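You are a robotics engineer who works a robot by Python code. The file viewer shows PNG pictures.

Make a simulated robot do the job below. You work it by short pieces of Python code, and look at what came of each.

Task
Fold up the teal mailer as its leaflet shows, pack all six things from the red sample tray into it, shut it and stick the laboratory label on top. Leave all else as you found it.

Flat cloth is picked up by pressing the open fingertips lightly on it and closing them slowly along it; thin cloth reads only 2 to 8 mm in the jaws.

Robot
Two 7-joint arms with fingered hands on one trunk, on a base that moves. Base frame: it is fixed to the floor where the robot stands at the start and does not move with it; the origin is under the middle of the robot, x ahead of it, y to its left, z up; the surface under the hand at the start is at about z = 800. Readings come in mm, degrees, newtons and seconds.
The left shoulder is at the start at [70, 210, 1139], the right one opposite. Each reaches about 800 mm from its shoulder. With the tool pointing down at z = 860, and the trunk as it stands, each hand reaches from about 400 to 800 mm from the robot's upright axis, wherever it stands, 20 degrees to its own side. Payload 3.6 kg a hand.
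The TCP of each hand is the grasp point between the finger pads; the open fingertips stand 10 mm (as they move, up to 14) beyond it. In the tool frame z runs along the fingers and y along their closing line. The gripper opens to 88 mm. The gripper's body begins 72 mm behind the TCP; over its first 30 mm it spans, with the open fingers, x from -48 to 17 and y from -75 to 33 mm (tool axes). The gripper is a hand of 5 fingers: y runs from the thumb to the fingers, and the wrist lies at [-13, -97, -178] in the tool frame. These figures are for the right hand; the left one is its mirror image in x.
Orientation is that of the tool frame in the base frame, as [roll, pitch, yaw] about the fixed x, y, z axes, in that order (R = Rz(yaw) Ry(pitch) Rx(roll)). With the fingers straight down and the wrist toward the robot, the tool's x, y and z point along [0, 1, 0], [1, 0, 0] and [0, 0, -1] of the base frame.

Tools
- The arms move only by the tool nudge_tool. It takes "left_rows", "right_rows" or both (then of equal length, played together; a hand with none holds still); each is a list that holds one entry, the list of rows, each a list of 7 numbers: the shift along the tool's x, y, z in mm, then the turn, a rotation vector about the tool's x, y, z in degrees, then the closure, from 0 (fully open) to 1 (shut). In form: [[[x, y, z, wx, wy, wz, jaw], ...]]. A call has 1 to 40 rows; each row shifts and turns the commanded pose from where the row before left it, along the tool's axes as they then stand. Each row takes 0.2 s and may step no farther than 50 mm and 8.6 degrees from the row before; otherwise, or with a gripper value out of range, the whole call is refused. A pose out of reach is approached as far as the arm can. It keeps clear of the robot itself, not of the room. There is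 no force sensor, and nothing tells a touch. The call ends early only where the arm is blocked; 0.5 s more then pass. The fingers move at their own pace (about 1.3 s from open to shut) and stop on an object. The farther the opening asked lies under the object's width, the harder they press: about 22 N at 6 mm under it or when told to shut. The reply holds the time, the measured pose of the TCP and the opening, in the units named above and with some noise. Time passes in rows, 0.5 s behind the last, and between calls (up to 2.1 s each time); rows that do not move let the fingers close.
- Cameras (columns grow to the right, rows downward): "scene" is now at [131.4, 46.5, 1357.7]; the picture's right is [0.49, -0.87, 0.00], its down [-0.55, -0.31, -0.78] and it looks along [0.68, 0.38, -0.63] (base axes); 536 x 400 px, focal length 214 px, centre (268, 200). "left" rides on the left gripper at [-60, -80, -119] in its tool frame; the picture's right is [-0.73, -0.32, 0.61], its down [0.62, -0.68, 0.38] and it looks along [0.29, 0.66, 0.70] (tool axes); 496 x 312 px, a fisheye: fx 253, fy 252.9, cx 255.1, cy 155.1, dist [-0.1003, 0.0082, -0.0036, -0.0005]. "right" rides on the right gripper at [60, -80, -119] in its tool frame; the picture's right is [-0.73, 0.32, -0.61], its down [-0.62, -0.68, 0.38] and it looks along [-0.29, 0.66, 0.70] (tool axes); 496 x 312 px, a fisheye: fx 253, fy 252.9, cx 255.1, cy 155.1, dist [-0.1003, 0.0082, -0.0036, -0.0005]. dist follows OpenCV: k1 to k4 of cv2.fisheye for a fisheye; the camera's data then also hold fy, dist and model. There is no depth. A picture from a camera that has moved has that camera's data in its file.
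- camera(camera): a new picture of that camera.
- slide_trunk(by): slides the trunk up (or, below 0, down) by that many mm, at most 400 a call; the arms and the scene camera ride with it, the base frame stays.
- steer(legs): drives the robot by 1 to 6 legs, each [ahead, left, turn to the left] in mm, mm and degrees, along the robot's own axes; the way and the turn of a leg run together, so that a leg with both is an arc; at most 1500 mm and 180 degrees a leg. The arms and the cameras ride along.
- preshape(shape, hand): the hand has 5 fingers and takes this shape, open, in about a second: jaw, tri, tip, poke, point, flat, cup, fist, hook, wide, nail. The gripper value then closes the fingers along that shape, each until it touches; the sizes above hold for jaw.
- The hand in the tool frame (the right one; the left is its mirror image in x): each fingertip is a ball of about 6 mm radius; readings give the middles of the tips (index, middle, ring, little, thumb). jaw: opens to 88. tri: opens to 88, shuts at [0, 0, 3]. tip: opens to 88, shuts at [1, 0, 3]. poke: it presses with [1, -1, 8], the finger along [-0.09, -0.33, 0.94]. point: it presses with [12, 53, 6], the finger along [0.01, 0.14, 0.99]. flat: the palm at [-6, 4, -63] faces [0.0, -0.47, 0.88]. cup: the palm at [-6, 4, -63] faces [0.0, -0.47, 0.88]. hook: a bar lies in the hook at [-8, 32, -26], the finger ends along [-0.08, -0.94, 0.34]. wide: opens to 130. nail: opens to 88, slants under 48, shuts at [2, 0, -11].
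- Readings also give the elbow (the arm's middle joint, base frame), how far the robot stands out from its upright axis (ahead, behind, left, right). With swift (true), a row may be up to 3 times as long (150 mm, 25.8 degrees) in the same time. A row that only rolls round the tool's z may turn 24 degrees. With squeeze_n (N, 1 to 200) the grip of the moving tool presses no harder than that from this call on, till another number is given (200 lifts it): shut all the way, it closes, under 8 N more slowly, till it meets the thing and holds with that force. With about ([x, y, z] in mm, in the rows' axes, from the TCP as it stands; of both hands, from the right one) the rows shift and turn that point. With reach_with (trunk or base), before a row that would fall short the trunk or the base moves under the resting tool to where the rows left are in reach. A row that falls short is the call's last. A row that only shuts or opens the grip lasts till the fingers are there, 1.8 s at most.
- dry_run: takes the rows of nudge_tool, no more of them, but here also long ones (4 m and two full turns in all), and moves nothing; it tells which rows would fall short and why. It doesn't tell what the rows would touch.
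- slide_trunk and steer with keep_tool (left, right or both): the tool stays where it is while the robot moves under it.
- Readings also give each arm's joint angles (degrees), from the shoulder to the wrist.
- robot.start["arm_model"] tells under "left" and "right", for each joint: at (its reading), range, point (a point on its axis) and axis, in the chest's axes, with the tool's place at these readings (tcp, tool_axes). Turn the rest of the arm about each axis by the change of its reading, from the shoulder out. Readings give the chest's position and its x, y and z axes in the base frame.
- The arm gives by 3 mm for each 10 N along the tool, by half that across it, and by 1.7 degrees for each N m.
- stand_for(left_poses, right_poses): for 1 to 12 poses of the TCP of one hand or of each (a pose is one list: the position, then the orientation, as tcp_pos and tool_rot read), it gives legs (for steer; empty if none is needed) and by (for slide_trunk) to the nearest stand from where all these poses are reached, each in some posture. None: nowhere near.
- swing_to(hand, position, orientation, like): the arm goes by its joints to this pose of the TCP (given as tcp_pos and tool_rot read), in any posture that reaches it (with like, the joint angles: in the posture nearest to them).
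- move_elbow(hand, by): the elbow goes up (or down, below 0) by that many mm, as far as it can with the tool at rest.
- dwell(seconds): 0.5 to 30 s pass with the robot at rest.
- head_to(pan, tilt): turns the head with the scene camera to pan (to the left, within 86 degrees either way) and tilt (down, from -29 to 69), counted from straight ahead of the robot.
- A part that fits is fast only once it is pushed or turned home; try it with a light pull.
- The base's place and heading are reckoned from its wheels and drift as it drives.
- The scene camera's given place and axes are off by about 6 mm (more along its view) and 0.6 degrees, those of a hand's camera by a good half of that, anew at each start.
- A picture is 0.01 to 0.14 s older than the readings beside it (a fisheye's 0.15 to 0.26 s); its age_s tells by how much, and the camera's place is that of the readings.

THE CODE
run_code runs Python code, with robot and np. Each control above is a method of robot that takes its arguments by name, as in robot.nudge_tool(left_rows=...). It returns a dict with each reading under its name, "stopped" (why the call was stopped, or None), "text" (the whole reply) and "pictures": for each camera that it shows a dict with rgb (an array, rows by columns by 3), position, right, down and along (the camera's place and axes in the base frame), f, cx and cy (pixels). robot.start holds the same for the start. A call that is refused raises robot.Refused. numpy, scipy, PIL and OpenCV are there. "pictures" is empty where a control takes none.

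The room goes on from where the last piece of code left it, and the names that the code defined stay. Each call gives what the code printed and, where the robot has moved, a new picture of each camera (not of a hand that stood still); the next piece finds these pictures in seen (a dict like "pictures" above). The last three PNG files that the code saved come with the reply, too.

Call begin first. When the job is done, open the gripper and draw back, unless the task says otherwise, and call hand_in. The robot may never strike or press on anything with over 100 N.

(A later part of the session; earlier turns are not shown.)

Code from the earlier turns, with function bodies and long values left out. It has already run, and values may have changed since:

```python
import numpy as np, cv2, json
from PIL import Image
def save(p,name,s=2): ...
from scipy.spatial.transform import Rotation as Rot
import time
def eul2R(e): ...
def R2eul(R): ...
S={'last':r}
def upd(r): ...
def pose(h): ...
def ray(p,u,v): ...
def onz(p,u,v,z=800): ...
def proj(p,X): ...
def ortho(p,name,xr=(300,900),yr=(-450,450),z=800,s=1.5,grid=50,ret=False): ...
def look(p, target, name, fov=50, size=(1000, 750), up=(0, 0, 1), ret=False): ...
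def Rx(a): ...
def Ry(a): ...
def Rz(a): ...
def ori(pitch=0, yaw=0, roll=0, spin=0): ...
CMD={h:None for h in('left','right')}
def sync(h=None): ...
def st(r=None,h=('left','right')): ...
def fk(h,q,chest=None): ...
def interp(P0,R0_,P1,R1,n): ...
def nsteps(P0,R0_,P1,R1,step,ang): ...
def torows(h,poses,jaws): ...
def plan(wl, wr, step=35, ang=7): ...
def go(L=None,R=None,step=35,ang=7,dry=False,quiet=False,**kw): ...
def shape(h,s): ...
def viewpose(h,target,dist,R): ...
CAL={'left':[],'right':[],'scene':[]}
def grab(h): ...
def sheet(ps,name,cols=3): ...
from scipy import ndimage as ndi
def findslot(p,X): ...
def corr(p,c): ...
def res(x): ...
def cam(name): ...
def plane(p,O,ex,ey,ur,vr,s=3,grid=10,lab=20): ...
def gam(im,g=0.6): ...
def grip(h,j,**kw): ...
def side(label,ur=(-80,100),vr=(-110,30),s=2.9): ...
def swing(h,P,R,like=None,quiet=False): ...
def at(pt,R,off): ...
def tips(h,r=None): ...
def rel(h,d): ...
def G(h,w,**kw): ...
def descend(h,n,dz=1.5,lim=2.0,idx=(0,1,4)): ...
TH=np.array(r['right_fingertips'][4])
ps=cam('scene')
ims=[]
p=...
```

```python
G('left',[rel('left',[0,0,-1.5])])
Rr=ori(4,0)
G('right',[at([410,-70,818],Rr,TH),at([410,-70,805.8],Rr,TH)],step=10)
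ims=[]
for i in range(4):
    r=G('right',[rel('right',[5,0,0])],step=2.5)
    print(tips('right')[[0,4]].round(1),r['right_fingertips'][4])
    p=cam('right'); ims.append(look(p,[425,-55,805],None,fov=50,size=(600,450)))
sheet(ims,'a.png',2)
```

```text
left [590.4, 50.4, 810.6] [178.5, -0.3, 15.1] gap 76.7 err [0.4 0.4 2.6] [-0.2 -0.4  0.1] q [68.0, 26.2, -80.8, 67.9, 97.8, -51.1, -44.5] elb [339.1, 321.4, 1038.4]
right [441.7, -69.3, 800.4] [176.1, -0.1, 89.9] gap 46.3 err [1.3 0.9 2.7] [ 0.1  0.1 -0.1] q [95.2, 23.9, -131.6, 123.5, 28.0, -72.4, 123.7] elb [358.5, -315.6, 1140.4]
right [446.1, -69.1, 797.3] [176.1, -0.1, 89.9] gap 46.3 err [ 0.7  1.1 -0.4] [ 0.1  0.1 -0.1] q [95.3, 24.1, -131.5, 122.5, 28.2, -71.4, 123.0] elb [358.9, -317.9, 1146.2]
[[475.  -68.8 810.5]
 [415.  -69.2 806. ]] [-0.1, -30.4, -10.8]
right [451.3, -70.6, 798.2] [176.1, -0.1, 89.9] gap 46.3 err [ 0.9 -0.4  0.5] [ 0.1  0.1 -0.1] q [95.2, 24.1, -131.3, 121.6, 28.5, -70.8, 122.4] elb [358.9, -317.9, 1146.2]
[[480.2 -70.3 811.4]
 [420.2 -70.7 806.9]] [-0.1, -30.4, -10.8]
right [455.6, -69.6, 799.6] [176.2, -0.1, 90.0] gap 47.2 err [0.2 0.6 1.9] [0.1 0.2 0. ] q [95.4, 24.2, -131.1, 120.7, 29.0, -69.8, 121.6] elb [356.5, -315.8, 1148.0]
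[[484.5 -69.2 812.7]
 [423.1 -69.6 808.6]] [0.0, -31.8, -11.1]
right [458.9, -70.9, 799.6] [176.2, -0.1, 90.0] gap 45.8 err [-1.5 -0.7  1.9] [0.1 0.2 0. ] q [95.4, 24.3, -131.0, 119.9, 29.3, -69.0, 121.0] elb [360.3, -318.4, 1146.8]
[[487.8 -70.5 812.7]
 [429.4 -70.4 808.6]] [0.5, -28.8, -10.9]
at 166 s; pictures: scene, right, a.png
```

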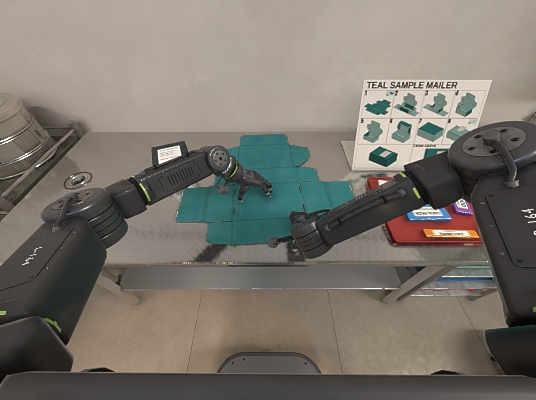

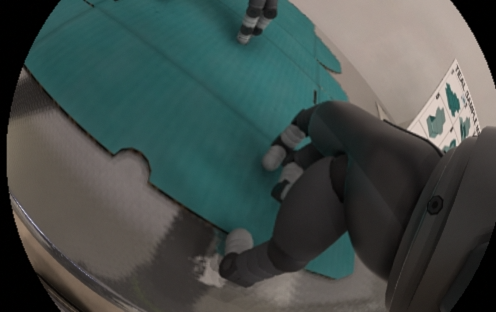

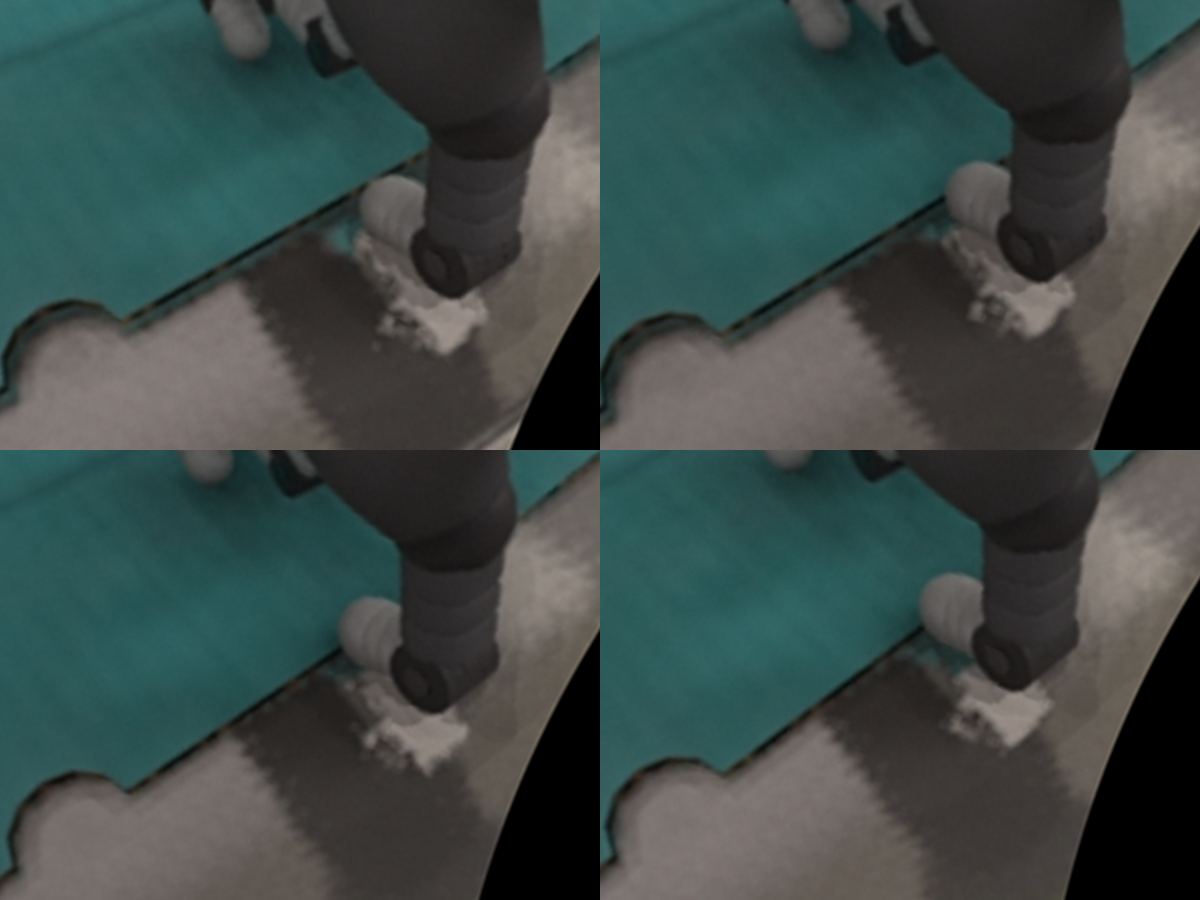

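```python
G('right',[rel('right',[-8,0,0]),rel('right',[-8,0,60])])
HB,HV,HW=76.5,118.,83.5
def T_(R=np.eye(3),t=(0,0,0)):
    T=np.eye(4); T[:3,:3]=R; T[:3,3]=t; return T
def hinge(t,dirang,a): # local frame: x outward, y along hinge, z inner normal
    return T_(Rz(dirang),t)@T_(Ry(-a))
A0=dict(F=0,B=0,FL=0,FR=0,BL=0,BR=0,SL=0,SR=0,IL=0,IR=0,lid=0,DL=0,DR=0,T=0)
BOX=dict(x=576.5,y=1.8,th=0.8,z=801.,pitch=0.,**A0)
def frames(b):
    T0=T_(Rz(b['th'])@Ry(-b.get('pitch',0))@Rx(b.get('roll',0)),(b['x'],b['y'],b['z'])); F={'base':T0}
    F['F']=T0@hinge((-HB,0,0),180,b['F']); F['B']=T0@hinge((HB,0,0),0,b['B'])
    F['FL']=F['F']@hinge((0,-115,0),-90,b['FL']); F['FR']=F['F']@hinge((0,115,0),90,b['FR'])
    F['BL']=F['B']@hinge((0,115,0),90,b['BL']); F['BR']=F['B']@hinge((0,-115,0),-90,b['BR'])
    for k,sg in(('L',1),('R',-1)):
        F['S'+k]=T0@hinge((0,sg*HV,0),90*sg,b['S'+k])
        F['M'+k]=F['S'+k]@hinge((84,0,0),0,b['I'+k]/2); F['I'+k]=F['M'+k]@hinge((6,0,0),0,b['I'+k]/2)
    F['lid']=F['B']@hinge((HW,0,0),0,b['lid'])
    F['DL']=F['lid']@hinge((0,108,0),90,b['DL']); F['DR']=F['lid']@hinge((0,-108,0),-90,b['DR'])
    F['T']=F['lid']@hinge((148.5,0,0),0,b['T'])
    return F
ear=[(0,2),(73,2),(73,68),(48,80),(0,82)]
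dust=[(0,2),(18,6),(38,21),(56,41),(73,66),(73,116),(0,141)]
fl=lambda P:[(a,-b) for a,b in P]
POLY={'base':[(-HB,-HV),(HB,-HV),(HB,HV),(-HB,HV)],
 'F':[(0,-115),(HW,-115),(HW,-11),(75,-7),(72.5,0),(75,7),(HW,11),(HW,115),(0,115)],'B':[(0,-115),(HW,-115),(HW,115),(0,115)],
 'FL':ear,'FR':fl(ear),'BL':fl(ear),'BR':ear,'lid':[(0,-108),(148.5,-108),(148.5,108),(0,108)],'DL':fl(dust),'DR':dust,
 'T':[(0,-104),(60,-102),(73,-96),(78,-84),(78,84),(73,96),(60,102),(0,104)]}
for k in 'LR':
    POLY['S'+k]=[(0,-77.5),(84,-77.5),(84,77.5),(0,77.5)]; POLY['M'+k]=[(0,-75),(6,-75),(6,75),(0,75)]; POLY['I'+k]=[(0,-75),(81,-72),(81,72),(0,75)]
def pt(b,k,q):
    q=list(q)+[0]*(3-len(q)); return (frames(b)[k]@np.array([*q,1.]))[:3]
def panels(b):
    F=frames(b); out={k:np.array([(F[k]@np.array([a,c,0,1.]))[:3] for a,c in P]) for k,P in POLY.items()}
    for i,(u,v) in enumerate([(-41,112.5),(41,112.5),(-41,-112.5),(41,-112.5)]):
        out['slot%d'%i]=np.array([(F['base']@np.array([u+a,v+c,0,1.]))[:3] for a,c in[(-15.5,-2.5),(15.5,-2.5),(15.5,2.5),(-15.5,2.5)]])
    return out
def draw(p,b,col=(255,230,0),only=None):
    im=np.ascontiguousarray(p['rgb']).copy(); ov=im.copy()
    for k,P in panels(b).items():
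        if only and k not in only: continue
        Q=np.concatenate([np.linspace(P[i],P[(i+1)%len(P)],8) for i in range(len(P))])
        uv=proj(p,Q)
        if np.abs(uv).max()>2e4: continue
        cv2.polylines(ov,[(uv*16).astype(np.int32)],False,col,1,cv2.LINE_AA,4)
    return cv2.addWeighted(im,0.45,ov,0.55,0)
def view(p,target,name,fov=60,size=(1100,850),b=None,g=0.85):
    q=look(p,target,None,fov=fov,size=size); q['rgb']=gam(q['rgb'],g)
    im=draw(q,b) if b else q['rgb']
    if name: Image.fromarray(im).save(name)
    return q if name else im
V1=view(CAL['scene'][1],[660,0,800],'a.png',fov=55,b=BOX)
V2=view(CAL['right'][0],[620,0,800],'b.png',fov=95,b=BOX)
```

```text
right [451.9, -72.4, 856.2] [176.1, -0.1, 89.9] gap 46.9 err [-0.5 -2.2 -1.5] [ 0.1  0.1 -0.1] q [103.5, 26.8, -128.6, 127.1, 36.5, -71.1, 119.1] elb [350.4, -329.2, 1188.0]
at 169 s; pictures: scene, right, a.png, b.png
```

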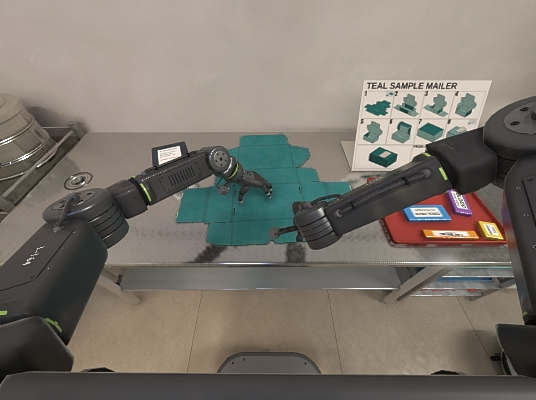

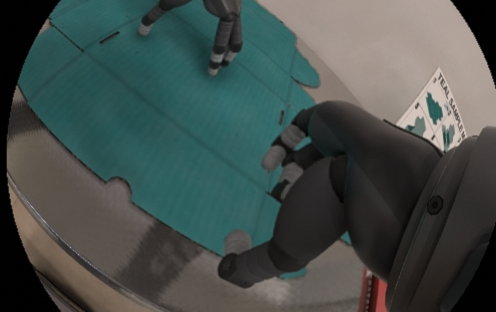

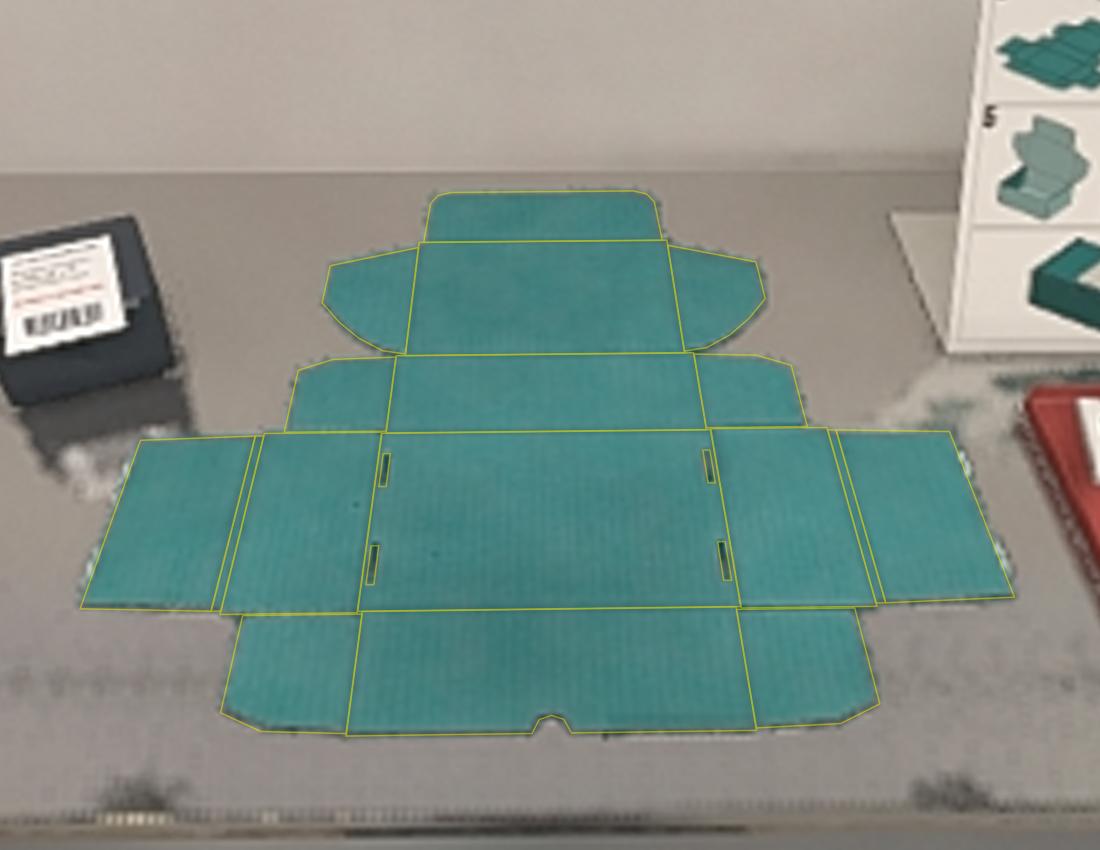

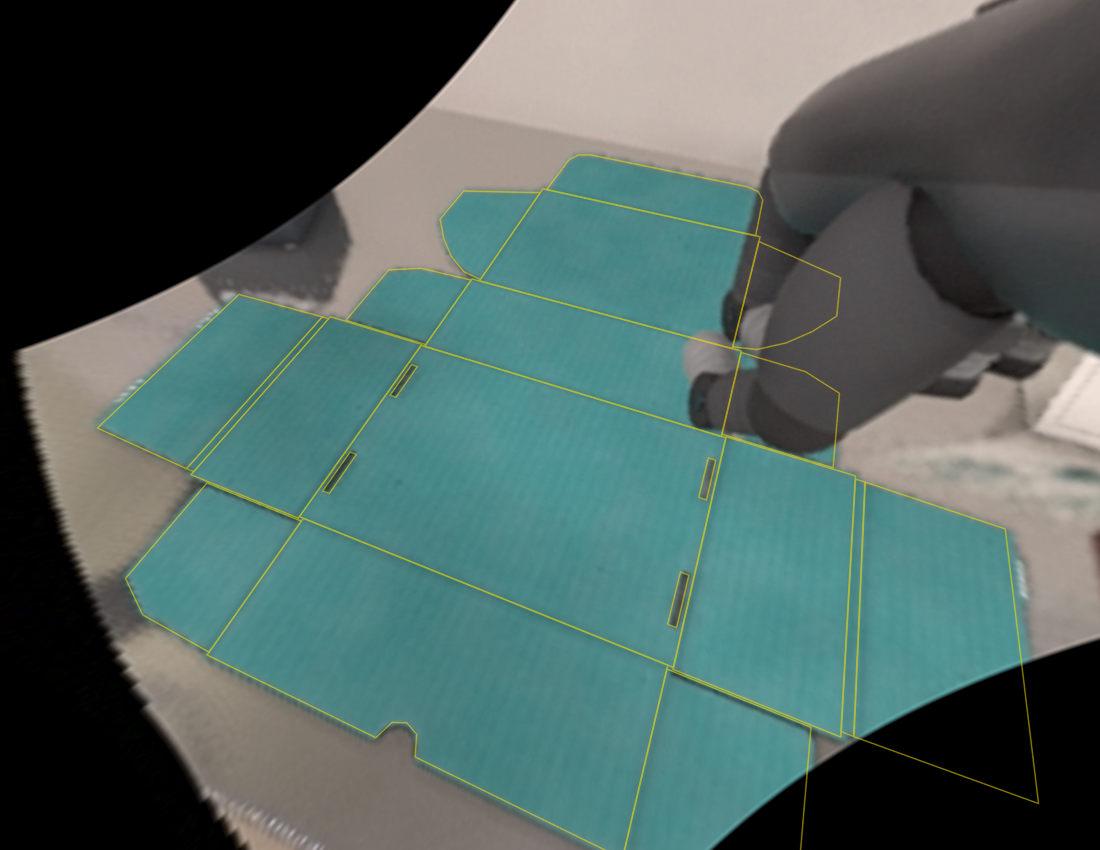

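```python
from scipy.optimize import minimize
def masks(p):
    im=p['rgb'].astype(float); R_,G_,B_=im[...,0],im[...,1],im[...,2]
    t=(G_-R_)/(G_+R_+10); teal=np.clip((t-0.07)/0.13,0,1)*(np.abs(B_-G_)<0.25*G_+6)
    ign=(teal<0.3)&(im.max(-1)<p.get('dark',88))
    ign=ndi.binary_opening(ign,iterations=2); ign=ndi.binary_dilation(ign,iterations=2)
    return teal,~ign
def sil(p,b,ss=2):
    H,W=p['rgb'].shape[:2]; m=np.zeros((H*ss,W*ss),np.uint8)
    for k,P in panels(b).items():
        if k.startswith('slot'): continue
        Q=np.concatenate([np.linspace(P[i],P[(i+1)%len(P)],5,endpoint=False) for i in range(len(P))]) if 'dist' in p else P
        uv=proj(p,Q); uv=uv[np.abs(uv).max(1)<3000]
        if len(uv)>2: cv2.fillPoly(m,[(((uv+0.5)*ss-0.5)*16).astype(np.int32)],255,cv2.LINE_8,4)
    return cv2.resize(m,(W,H),interpolation=cv2.INTER_AREA)/255.
def fit(ps,b,keys,steps=(8,4,2,1,.5),verbose=True):
    M=[masks(p) for p in ps]; b=dict(b)
    def cost(b): return sum((np.abs(sil(p,b)-t)*v).sum() for p,(t,v) in zip(ps,M))
    c=cost(b); sc={'th':0.3,'pitch':0.3,'roll':.3}
    for s in steps:
        for it in range(8):
            imp=False
            for k in keys:
                for sg in(1,-1):
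                    n=0
                    while n<12:
                        b2=dict(b); b2[k]+=sg*s*sc.get(k,1); c2=cost(b2)
                        if c2<c: b,c=b2,c2; imp=True; n+=1
                        else: break
                    if n: break
            if not imp: break
    if verbose: print({k:round(b[k],1) for k in keys},'cost',round(c))
    return b
t0=time.time(); ps=cam('scene')
BOX=fit([ps],BOX,['x','y','th']); print(time.time()-t0)
view(ps,[640,0,800],'a.png',fov=60,b=BOX)
_=fit([CAL['scene'][1]],dict(BOX),['x','y','th'])
```

```text
{'x': 588.0, 'y': 4.8, 'th': 3.5} cost 1656
3.1350340843200684
{'x': 577.0, 'y': 1.8, 'th': 0.5} cost 1623
at 171 s; pictures: a.png
```

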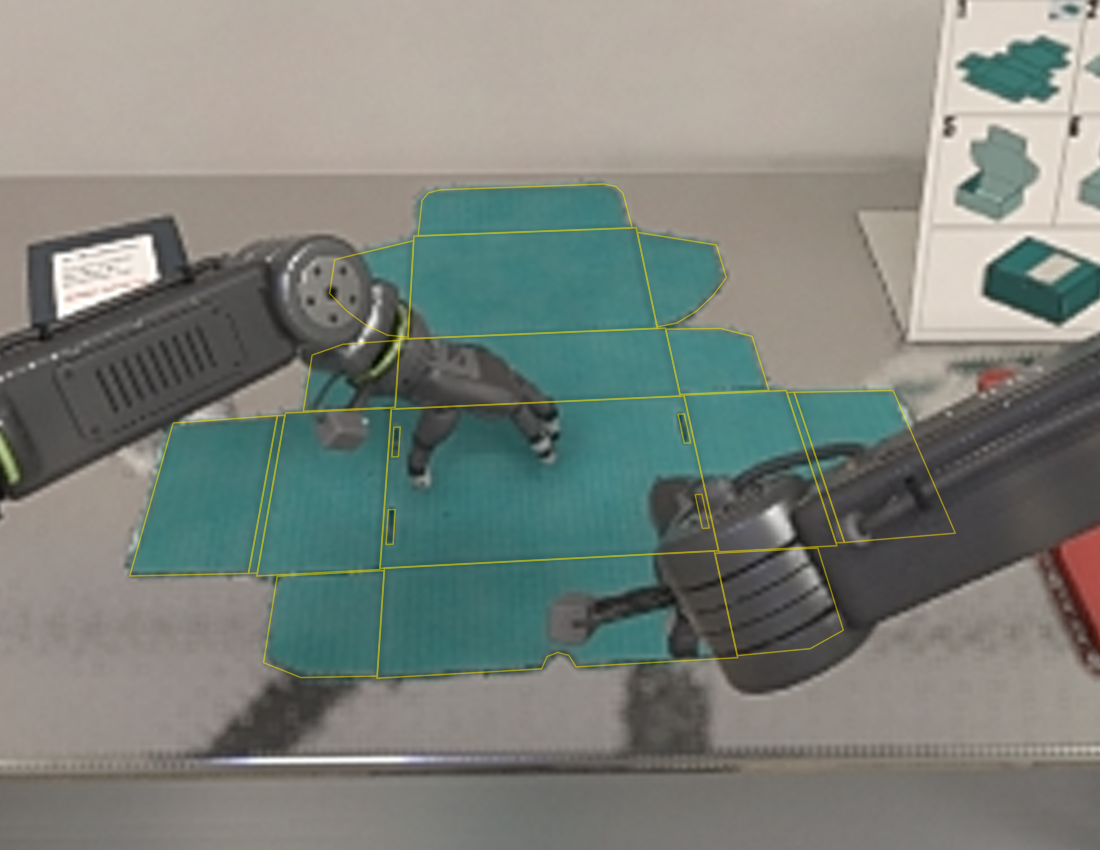

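```python
G('right',[([450,-200,930],ori(15,10))])
G('left',[rel('left',[0,0,25])])
def steer(legs,keep=None):
    kw={'keep_tool':keep} if keep else {}
    r=upd(robot.steer(legs=[[float(a) for a in l] for l in legs],**kw))
    for h in('left','right'):
        if keep not in(h,'both'): sync(h)
    print('base',r['robot x, y, heading'],r.get('stopped')); st(r); return r
steer([[-100,0,0]],keep='left')
ps=cam('scene'); b2=fit([ps],BOX,['x','y','th'])
G('left',[([590,50,809.8],None)],step=10)
Rn=Rz(-2.8)@CMD['left'][1]
G('left',[([550,48,809.8],Rn)],step=6)
ps=cam('scene'); b2['x']-=40; BOX=fit([ps],b2,['x','y','th'])
view(ps,[600,0,800],'a.png',fov=60,b=BOX)
```

```text
right [452.0, -201.4, 929.7] [165.1, 0.0, 100.1] gap 46.9 err [ 2.  -1.4 -0.3] [-0.   0.1  0.1] q [103.7, 70.9, -121.4, 141.2, 23.9, -57.9, 83.9] elb [194.7, -492.1, 1155.8]
left [588.2, 48.4, 833.1] [179.0, 0.0, 15.1] gap 82.0 err [-1.8 -1.6  0.1] [0.2 0.1 0.1] q [69.8, 26.8, -80.4, 69.8, 97.5, -53.2, -42.0] elb [341.3, 325.1, 1049.0]
base [-69.6, -2.4, 0.2] None
left [591.4, 47.2, 832.9] [179.0, 0.1, 15.0] gap 84.4 err [ 1.4 -2.8 -0.1] [ 0.2  0.1 -0. ] q [72.5, 9.4, -74.0, 32.9, 103.7, -61.6, -63.5] elb [298.5, 229.1, 1057.4]
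right [383.2, -200.7, 930.0] [165.1, 0.1, 99.8] gap 46.9 err [0. 0. 0.] [0. 0. 0.] q [103.8, 71.0, -121.4, 141.4, 23.9, -58.0, 84.0] elb [126.3, -494.3, 1158.7]
{'x': 589.0, 'y': 3.8, 'th': 3.9} cost 1802
left [590.0, 46.6, 811.0] [178.7, 0.0, 14.9] gap 84.4 err [ 0.  -3.4  1.2] [-0.1 -0.  -0.1] q [70.9, 6.7, -72.6, 27.0, 104.0, -60.8, -68.2] elb [295.0, 219.4, 1048.1]
left [550.3, 45.0, 811.2] [178.6, -0.2, 12.1] gap 79.4 err [ 0.3 -3.   1.4] [-0.2 -0.2 -0.1] q [67.3, 18.6, -74.8, 52.8, 99.7, -57.5, -56.4] elb [280.6, 283.0, 1035.8]
{'x': 589.0, 'y': 3.8, 'th': 3.9} cost 1970
at 182 s; pictures: scene, right, left, a.png
```

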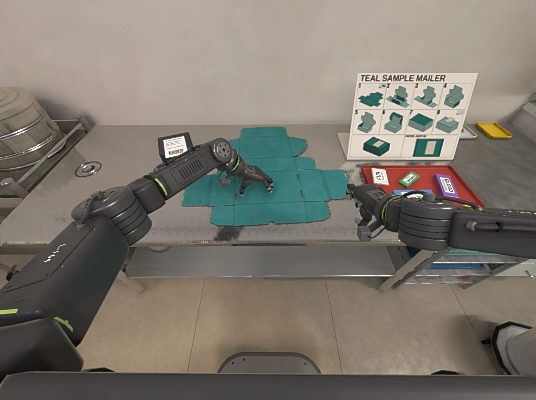

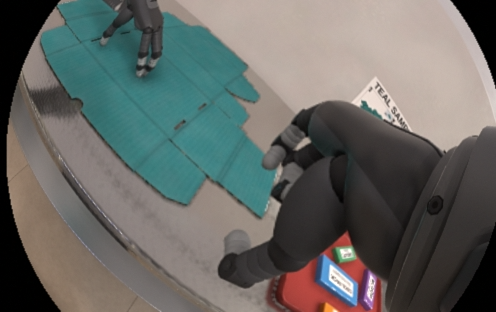

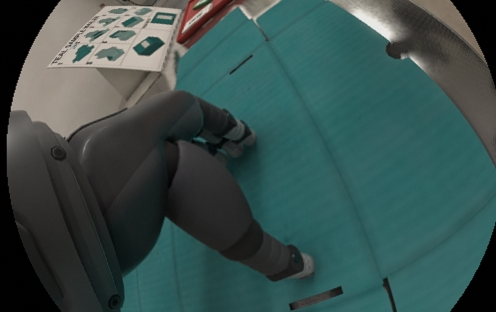

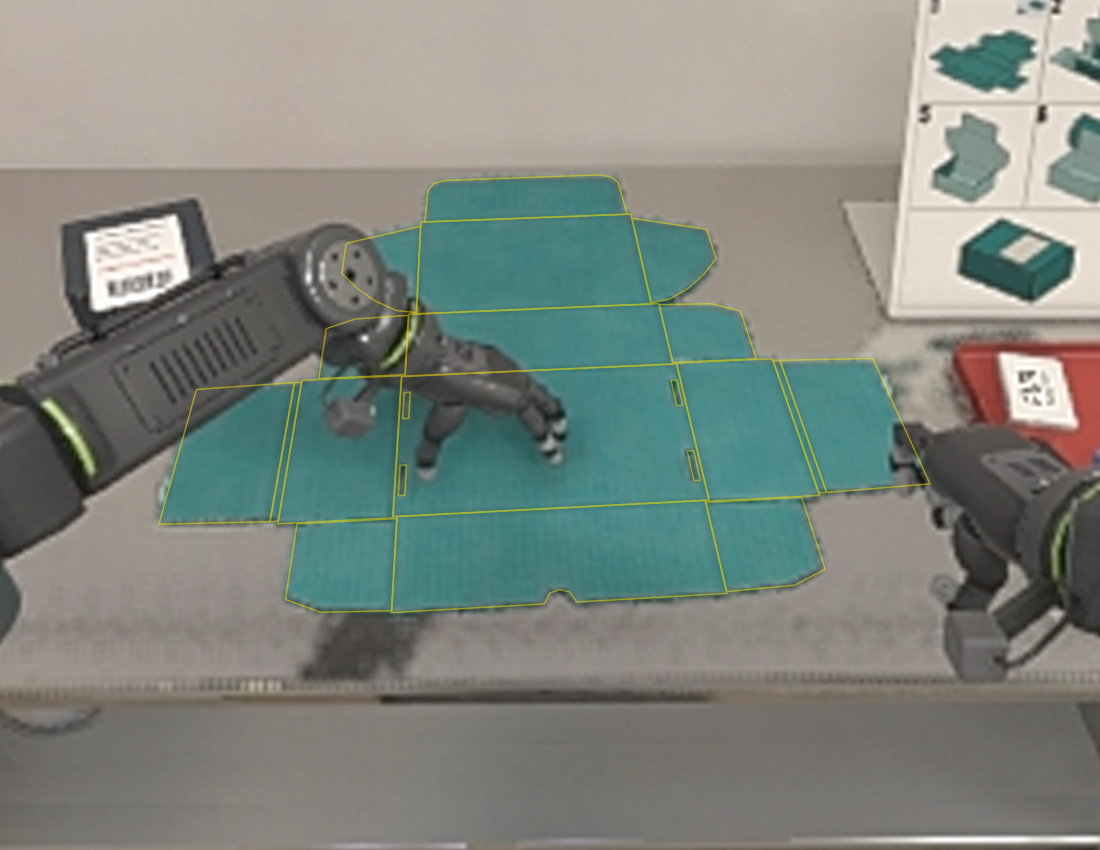

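```python
def avg(n=4):
    rs=[upd(robot.dwell(seconds=0.5)) for _ in range(n)]
    return {h:(np.mean([r[h+'_tcp_pos'] for r in rs],0),Rot.from_matrix([eul2R(r[h+'_tool_rot']) for r in rs]).mean().as_matrix()) for h in('left','right')}
def resync(hs=('left','right'),n=4):
    a=avg(n)
    for h in hs: CMD[h]=a[h]
def err(n=3):
    a=avg(n); return {h:(a[h][0]-CMD[h][0]).round(1) for h in a}
G('left',[rel('left',[0,0,30])]); resync()
shape('left','wide'); upd(robot.dwell(seconds=1)); print(S['last']['left_fingertips'])
G('left',[([575,25,815],ori(0,-75))])
print(tips('left').round(1))
G('left',[([575,25,803],None)],step=6)
descend('left',8,1.5,lim=2)
```

```text
left [548.3, 43.6, 838.2] [178.8, 0.1, 12.1] gap 86.5 err [-1.7 -4.4 -1.6] [-0.   0.1 -0.1] q [69.4, 20.2, -74.4, 56.8, 98.9, -59.7, -52.4] elb [283.0, 289.7, 1046.6]
left wide [[-5.2, 70.4, -12.1], [9.4, 69.2, -8.9], [23.7, 69.1, -11.7], [37.5, 63.1, -28.4], [-0.5, -70.0, -12.4]] None
[[-5.2, 70.4, -12.1], [8.4, 71.6, -11.8], [22.6, 71.5, -13.2], [38.8, 66.2, -32.8], [-0.3, -70.7, -13.8]]
left [575.2, 26.0, 818.2] [-179.9, 0.1, 15.0] gap 129.1 err [0.2 1.  3.2] [ 0.1  0.1 -0. ] q [70.0, 10.0, -73.8, 39.2, 98.7, -59.2, -57.6] elb [295.3, 235.4, 1046.5]
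[[588.4 -43.4 830.2]
 [601.9 -41.  829.9]
 [615.6 -37.2 831.2]
 [629.9 -27.9 850.8]
 [556.6  94.2 832.1]]
left [576.1, 25.9, 804.2] [-179.9, 0.0, 15.1] gap 129.1 err [1.1 0.9 1.2] [0.1 0.  0.1] q [69.0, 8.6, -73.2, 36.2, 98.7, -58.6, -60.0] elb [290.1, 226.7, 1043.0]
cmd z 801.5 err 1.1 tips z [814.5 814.1 816.6] tool [[-5.2, 70.4, -12.1], [8.4, 71.6, -11.8], [-0.3, -70.7, -13.8]]
cmd z 800.0 err 2.6 tips z [814.5 814.1 816.6] tool [[-5.2, 70.4, -12.1], [8.4, 71.6, -11.8], [-0.3, -70.7, -13.8]]
at 192 s; pictures: scene, left
```

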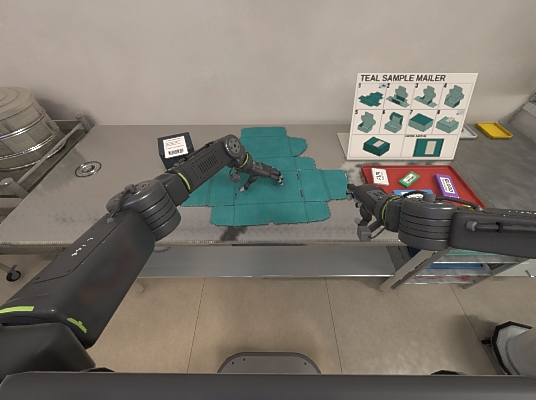

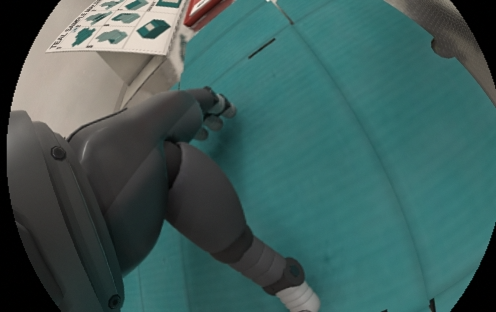

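```python
G('left',[([575,25,796],ori(0.6,-75))],step=4)
descend('left',5,1.5,lim=3.5)
print(err())
G('left',[([535,25,CMD['left'][0][2]],Rz(-3)@CMD['left'][1])],step=6)
ps=cam('scene'); b2=dict(BOX); b2['x']-=20; BOX=fit([ps],b2,['x','y','th'])
view(ps,[600,0,800],'a.png',fov=60,b=BOX)
```

```text
left [576.6, 26.3, 797.2] [179.7, 0.2, 14.9] gap 129.1 err [1.6 1.3 1.2] [ 0.2  0.3 -0.1] q [68.4, 7.6, -72.5, 33.9, 99.2, -58.5, -62.0] elb [291.1, 222.3, 1037.3]
cmd z 794.5 err 3.1 tips z [810.1 810.5 811. ] tool [[-5.2, 70.4, -12.1], [9.2, 72.5, -12.5], [-0.3, -70.7, -13.8]]
cmd z 793.0 err 4.4 tips z [810.1 810.5 810.6] tool [[-5.2, 70.4, -12.1], [9.2, 72.5, -12.5], [-0.3, -70.7, -13.8]]
{'left': array([0.3, 0.5, 4.5]), 'right': array([-0.3, -0.1,  0.1])}
left [536.7, 28.4, 796.9] [179.3, -0.2, 12.3] gap 129.2 err [1.7 3.4 3.9] [-0.1 -0.2  0.3] q [66.4, 18.3, -77.8, 56.1, 98.0, -54.3, -52.3] elb [282.2, 278.8, 1029.4]
{'x': 588.0, 'y': 4.8, 'th': 3.6} cost 2121
at 197 s; pictures: scene, left, a.png
```

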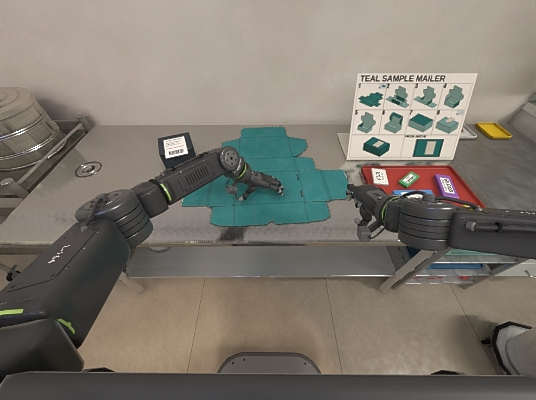

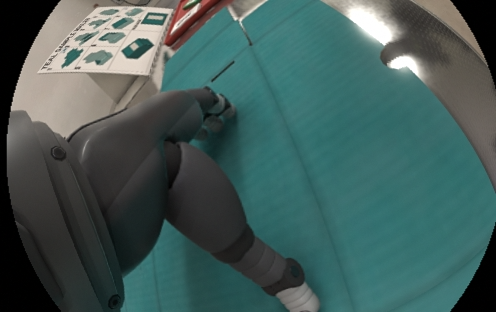

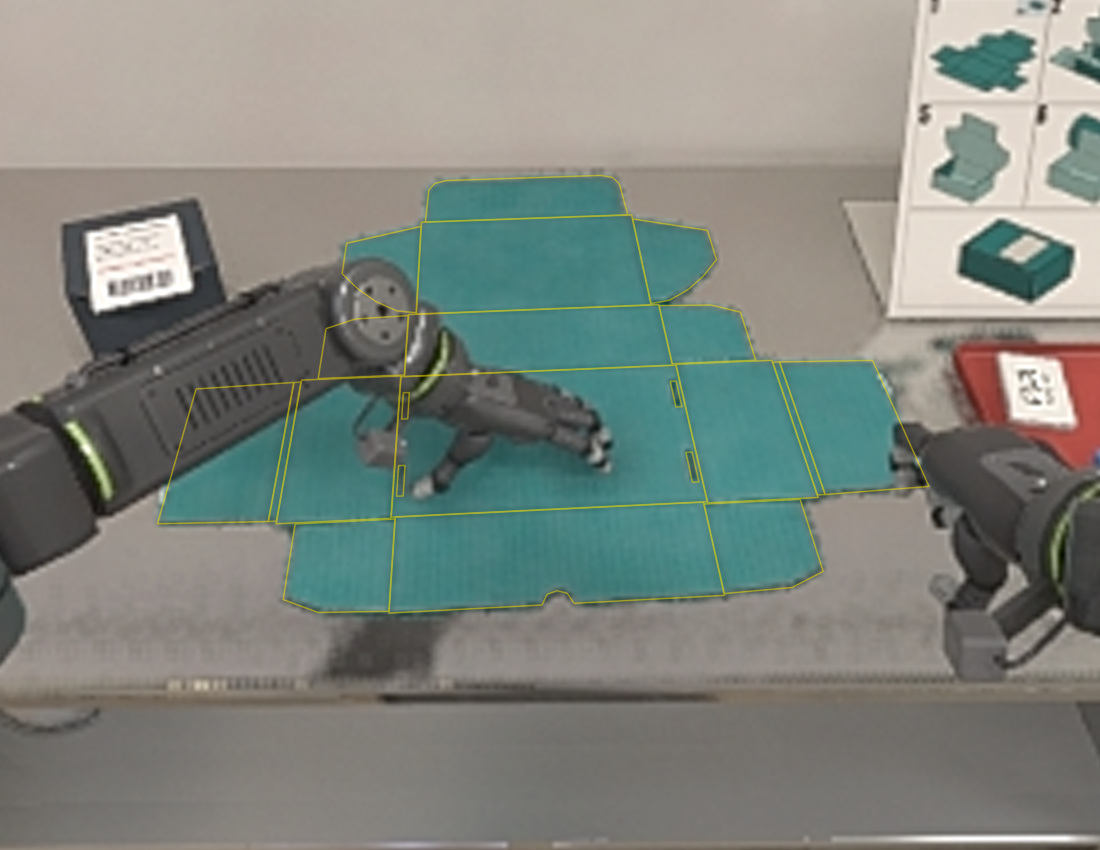

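```python
G('left',[rel('left',[0,0,40])])
shape('left','flat'); upd(robot.dwell(seconds=1)); ft=np.array(S['last']['left_fingertips']); print(ft)
MIDL=ft[1]; Rl=ori(12,-50)
G('left',[at([620,5,835],Rl,MIDL)])
G('left',[at([620,5,812],Rl,MIDL)],step=6)
descend('left',8,1.5,lim=3.5,idx=(0,1,2))
print(err())
G('left',[rel('left',[-40,0,0])],step=6)
ps=cam('scene'); b2=dict(BOX); b2['x']-=20; BOX=fit([ps],b2,['x','y','th'])
view(ps,[600,0,800],'a.png',fov=60,b=BOX)
```

```text
left [534.7, 26.1, 833.1] [179.7, -0.2, 12.1] gap 128.8 err [-0.3  1.1  0.1] [ 0.3 -0.1  0.1] q [69.5, 20.5, -77.3, 61.6, 96.9, -57.1, -47.0] elb [286.0, 291.3, 1047.0]
left flat [[-10.1, 79.8, -19.7], [8.2, 88.3, -14.8], [27.1, 80.4, -19.0], [45.1, 63.9, -31.2], [-44.8, 42.0, -38.3]] None
[[-10.8  79.8 -20.9]
 [  9.4  89.3 -16.1]
 [ 26.3  81.5 -19.8]
 [ 47.2  64.1 -31.4]
 [-35.9  46.9 -40.2]]
left [559.2, 67.2, 802.0] [168.0, -0.1, 39.9] gap 80.6 err [0.4 3.9 1.3] [ 0.1 -0.1 -0.1] q [62.7, 31.3, -79.6, 73.0, 81.2, -31.1, -16.2] elb [251.3, 344.7, 1021.7]
left [559.2, 65.3, 780.9] [167.9, -0.2, 39.9] gap 0.0 err [0.4 2.  3.2] [ 0.1 -0.2 -0.1] q [60.5, 29.8, -79.3, 70.0, 82.3, -29.3, -19.5] elb [250.3, 335.4, 1012.7]
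cmd z 776.2 err 1.9 tips z [815.7 812.6 814.6] tool [[-9.3, 80.2, -21.3], [9.4, 89.3, -16.1], [26.3, 81.5, -19.8]]
cmd z 774.7 err 3.0 tips z [814.4 812.2 814.2] tool [[-10.0, 80.4, -20.3], [9.4, 89.3, -16.1], [26.3, 81.5, -19.8]]
cmd z 773.2 err 1.3 tips z [812.8 809.  811. ] tool [[-9.9, 81.1, -21.8], [9.4, 89.3, -16.1], [26.3, 81.5, -19.8]]
cmd z 771.7 err 1.2 tips z [810.5 808.1 809.7] tool [[-10.1, 80.3, -21.0], [10.0, 88.4, -16.7], [26.3, 81.5, -19.8]]
cmd z 770.2 err 2.4 tips z [809.8 808.5 808.9] tool [[-10.1, 80.3, -21.0], [7.7, 89.3, -17.7], [26.3, 81.5, -19.8]]
cmd z 768.7 err 2.3 tips z [808.9 807.3 807.8] tool [[-10.3, 81.2, -21.1], [7.7, 89.3, -17.7], [26.3, 81.5, -19.8]]
cmd z 767.2 err 3.4 tips z [808.6 807.1 807.5] tool [[-10.3, 81.2, -21.1], [7.7, 89.3, -17.7], [26.3, 81.5, -19.8]]
cmd z 765.7 err 4.0 tips z [808.4 806.9 808.6] tool [[-10.3, 81.2, -21.1], [7.7, 89.3, -17.7], [26.7, 82.2, -21.0]]
{'left': array([1.4, 1.3, 4.5]), 'right': array([-0.4,  0.2,  0.2])}
left [521.3, 65.0, 769.3] [167.0, -0.1, 40.3] gap 0.1 err [2.5 1.7 3.6] [-0.7 -0.7  0.3] q [58.2, 35.0, -82.1, 80.8, 70.1, -25.6, -5.7] elb [232.7, 361.9, 1007.3]
{'x': 577.5, 'y': 5.8, 'th': 3.6} cost 1963
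at 212 s; pictures: scene, left, a.png
```

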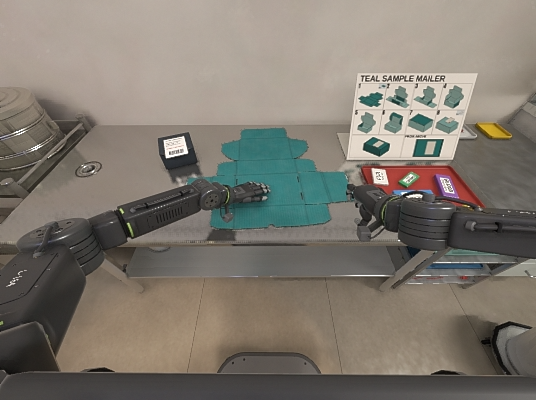

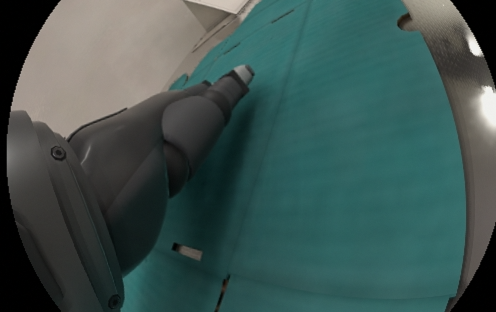

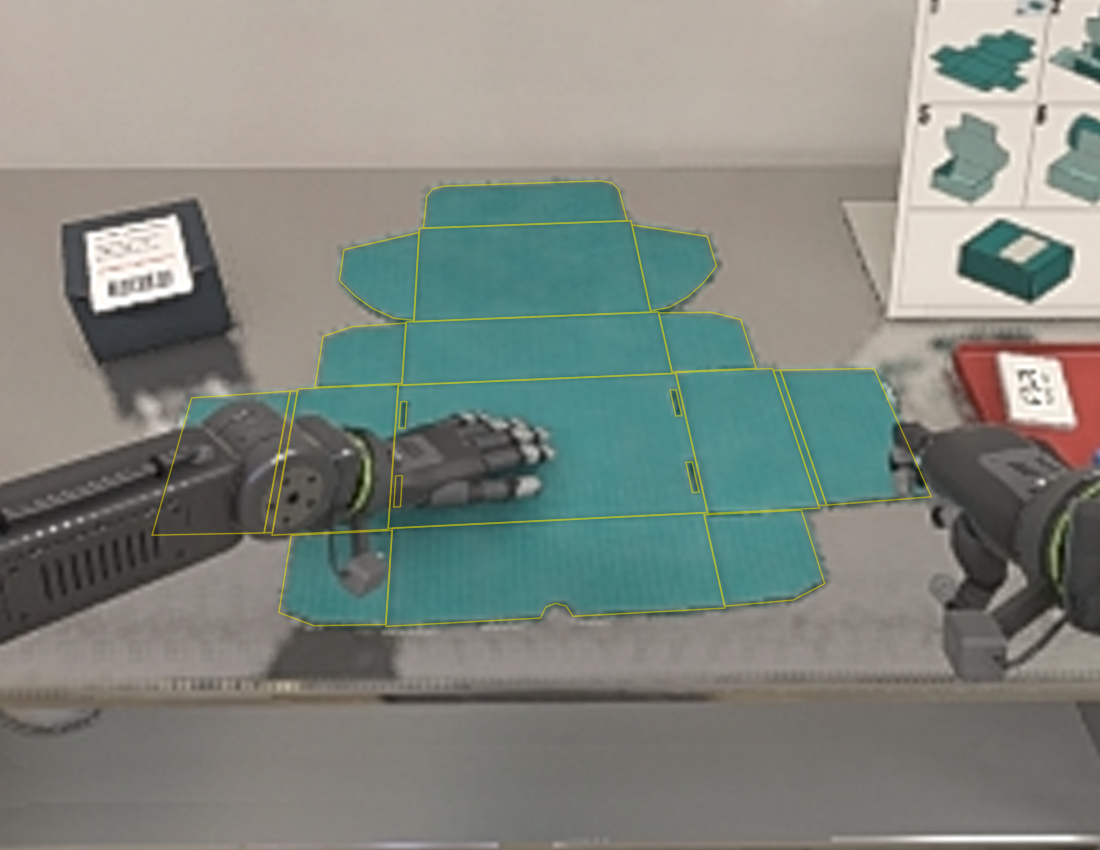

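```python
G('left',[rel('left',[0,0,70])])
shape('left','nail'); grip('left',0.47)
IDX=np.array([0,30.,-11]); THB=np.array([0,-30.,-11])
def bp(u,v,z=None,b=None):
    q=pt(b or BOX,'base',(u,v,0)); 
    if z is not None: q[2]=z
    return q
RL=ori(-4,-8); RR=ori(-4,12)
pl_=bp(94,218,850); pr_=bp(94,-218,850); print(pl_,pr_)
go(L=[at(pl_+[-60,0,40],RL,IDX),at(pl_,RL,IDX)],R=[at(pr_+[-60,0,40],RR,IDX),at(pr_,RR,IDX)],dry=True)
go(L=[at(pl_+[-60,0,40],RL,IDX),at(pl_,RL,IDX)],R=[at(pr_+[-60,0,40],RR,IDX),at(pr_,RR,IDX)])
print(tips('left')[[0,4]].round(1),tips('right')[[0,4]].round(1)); print(err())
```

```text
left [518.4, 63.8, 837.2] [167.9, -0.1, 39.9] gap 80.7 err [-0.4  0.5  1.5] [-0.  -0.1 -0.1] q [63.4, 38.5, -79.3, 89.6, 68.6, -34.5, 0.8] elb [235.4, 377.1, 1034.6]
left nail [[0.3, 49.5, 1.8], [6.9, -1.4, -38.0], [21.4, -5.1, -42.7], [31.0, -6.7, -46.8], [-7.8, -43.9, 3.0]] None
[657.4311325  229.34197381 850.        ] [ 685.18751953 -205.77362345  850.        ]
10 rows: every row is in reach
left fingertips at the last pose, as now bent (base frame): [[657.0, 230.0, 852.0], [628.0, 242.0, 883.0], [628.0, 256.0, 891.0], [629.0, 266.0, 896.0], [600.0, 238.0, 856.0]]
right fingertips at the last pose, as now bent (base frame): [[683.0, -204.0, 850.0], [656.0, -217.0, 881.0], [656.0, -232.0, 889.0], [658.0, -242.0, 894.0], [626.0, -217.0, 854.0]]
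left [626.4, 237.7, 843.6] [-175.8, -0.1, 81.9] gap 44.6 err [-0.6  4.1  2.5] [ 0.1  0.2 -0.1] q [71.1, 32.5, -75.0, 57.3, 63.6, -53.7, 19.3] elb [263.6, 351.4, 1060.3]
right [653.4, -211.5, 840.8] [-175.9, 0.1, 102.2] gap 46.9 err [-1.8  0.7 -0.3] [-0.1  0.1  0.2] q [85.3, 21.8, -110.5, 41.1, 99.4, -39.3, 8.4] elb [296.2, -298.5, 1109.2]
[[656.5 232.5 853. ]
 [599.  240.7 856.2]] [[ 683.  -204.7  849.8]
 [ 625.  -218.1  854. ]]
{'left': array([-0.5,  4.1,  2.4]), 'right': array([-1.8,  0.6, -0.2])}
at 221 s; pictures: scene, right, left
```

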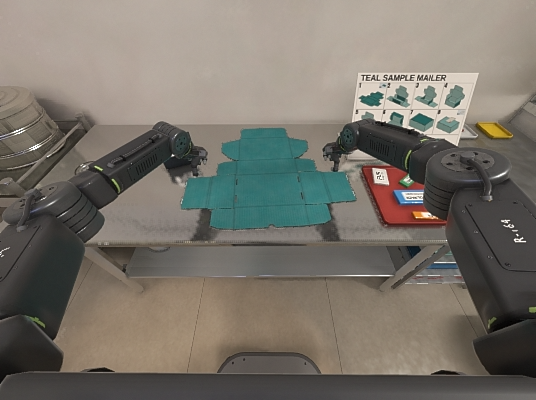

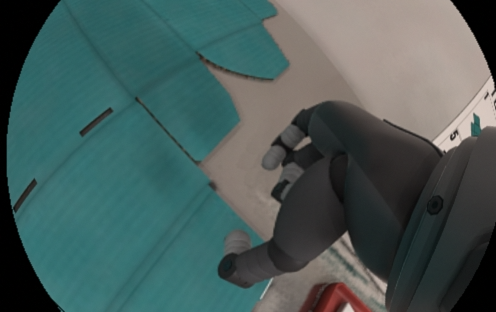

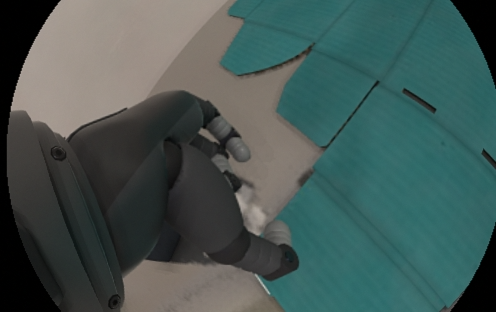

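```python
resync(n=3)
IL_=np.array(S['last']['left_fingertips'][0]); IR_=np.array(S['last']['right_fingertips'][0]); print(IL_,IR_)
go(L=[at(bp(94,218,815),RL,IL_)],R=[at(bp(94,-218,815),RR,IR_)],step=12)
go(L=[at(bp(94,218,806),RL,IL_)],R=[at(bp(94,-218,806),RR,IR_)],step=3)
print(err(2), tips('left')[[0,4],2].round(1),tips('right')[[0,4],2].round(1))
tb=dict(BOX,x=540,th=1.5)
go(L=[at(bp(81,218,806,tb),RL,IL_)],R=[at(bp(81,-218,806,tb),RR,IR_)],step=5)
ps=cam('scene'); BOX=fit([ps],tb,['x','y','th'])
view(ps,[560,0,800],'a.png',fov=60,b=BOX)
```

```text
[ -0.9  29.8 -11.6] [  0.4  29.7 -11.2]
left [627.4, 231.7, 804.4] [-176.3, -0.1, 82.0] gap 44.6 err [ 0.1 -2.8 -1.1] [ 0.1 -0.3 -0. ] q [69.0, 30.3, -77.7, 53.4, 63.8, -48.4, 19.4] elb [267.8, 342.2, 1048.5]
right [657.4, -212.1, 806.8] [-175.8, 0.0, 102.1] gap 46.9 err [1.9 0.4 0.9] [-0.   0.2  0.1] q [80.1, 17.6, -107.1, 31.6, 101.3, -38.4, 1.8] elb [293.6, -278.7, 1081.4]
left [630.3, 232.6, 797.7] [-176.3, -0.1, 82.0] gap 44.6 err [ 3.  -1.9  1.2] [ 0.1 -0.3 -0. ] q [68.5, 29.1, -77.4, 50.9, 64.2, -47.3, 17.9] elb [264.6, 337.2, 1044.1]
right [656.3, -211.1, 797.8] [-175.8, 0.0, 102.1] gap 46.9 err [0.8 1.4 0.9] [-0.   0.2  0.1] q [78.6, 16.5, -106.1, 29.0, 101.8, -38.0, -0.2] elb [297.4, -272.3, 1074.0]
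{'left': array([ 3.1, -2. ,  1.3]), 'right': array([0.8, 1.4, 1. ])} [807.7 810.2] [807.  811.3]
left [587.2, 229.4, 798.0] [-176.4, -0.1, 82.1] gap 45.6 err [ 2.  -1.6  1.5] [ 0.  -0.4  0.1] q [66.1, 37.8, -79.1, 68.9, 57.2, -49.3, 30.3] elb [243.2, 376.2, 1043.4]
right [597.8, -215.0, 798.2] [-175.9, 0.0, 102.1] gap 46.8 err [0.8 1.7 1.3] [-0.   0.1  0.1] q [89.6, 30.2, -124.2, 63.8, 87.1, -28.7, 31.4] elb [277.6, -343.0, 1124.5]
{'x': 548, 'y': 4.8, 'th': 1.5} cost 1528
at 230 s; pictures: scene, right, left, a.png
```

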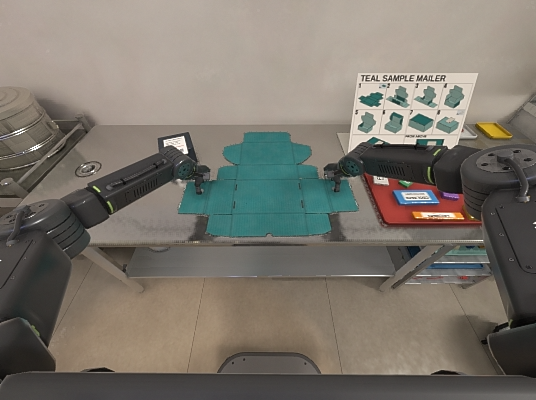

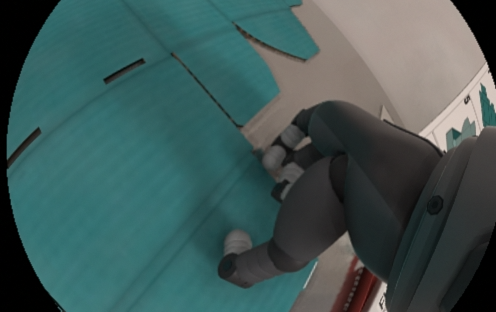

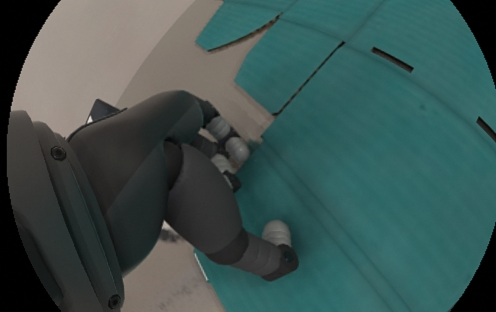

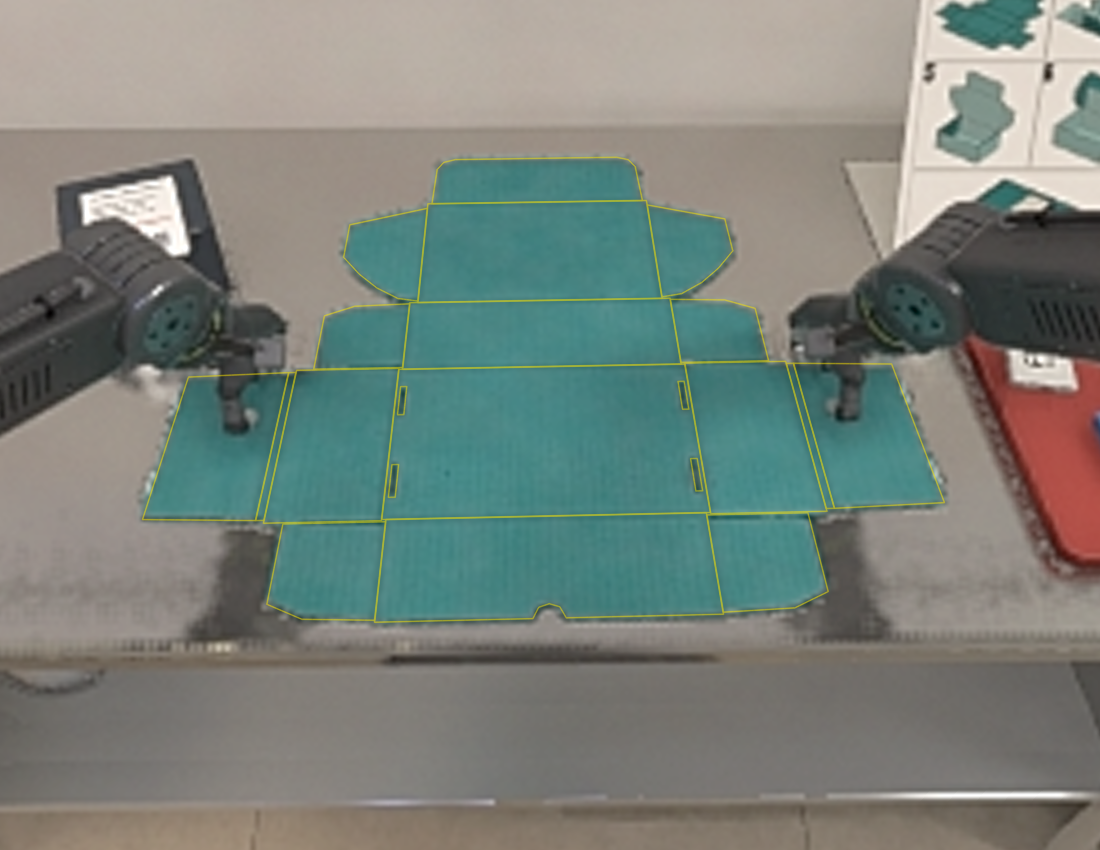

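```python
go(L=[rel('left',[-30,0,-0.5])],R=[rel('right',[-30,0,-0.5])],step=5)
ps=cam('scene'); BOX=fit([ps],dict(BOX,x=525),['x','y','th'])
print(tips('left')[[0,4]].round(1),tips('right')[[0,4]].round(1))
sheet([view(cam(h),tips(h)[0],None,fov=50,size=(700,550),b=BOX) for h in('left','right')],'a.png',2)
```

```text
left [557.8, 229.1, 797.4] [-176.6, -0.2, 82.1] gap 46.8 err [ 2.6 -1.9  1.4] [ 0.1 -0.6  0.1] q [64.6, 43.0, -79.5, 79.2, 53.3, -51.0, 36.9] elb [223.9, 399.1, 1040.0]
right [568.7, -215.5, 796.9] [-175.9, 0.0, 102.2] gap 46.9 err [1.7 1.2 0.5] [-0.   0.1  0.2] q [90.1, 35.8, -122.1, 74.6, 73.9, -31.0, 42.7] elb [266.3, -371.4, 1125.9]
{'x': 516.5, 'y': 5.3, 'th': 1.1} cost 1716
[[587.4 224.5 806.2]
 [529.2 233.2 809.7]] [[ 598.4 -208.7  805.9]
 [ 540.3 -222.1  810.1]]
at 232 s; pictures: scene, right, left, a.png
```

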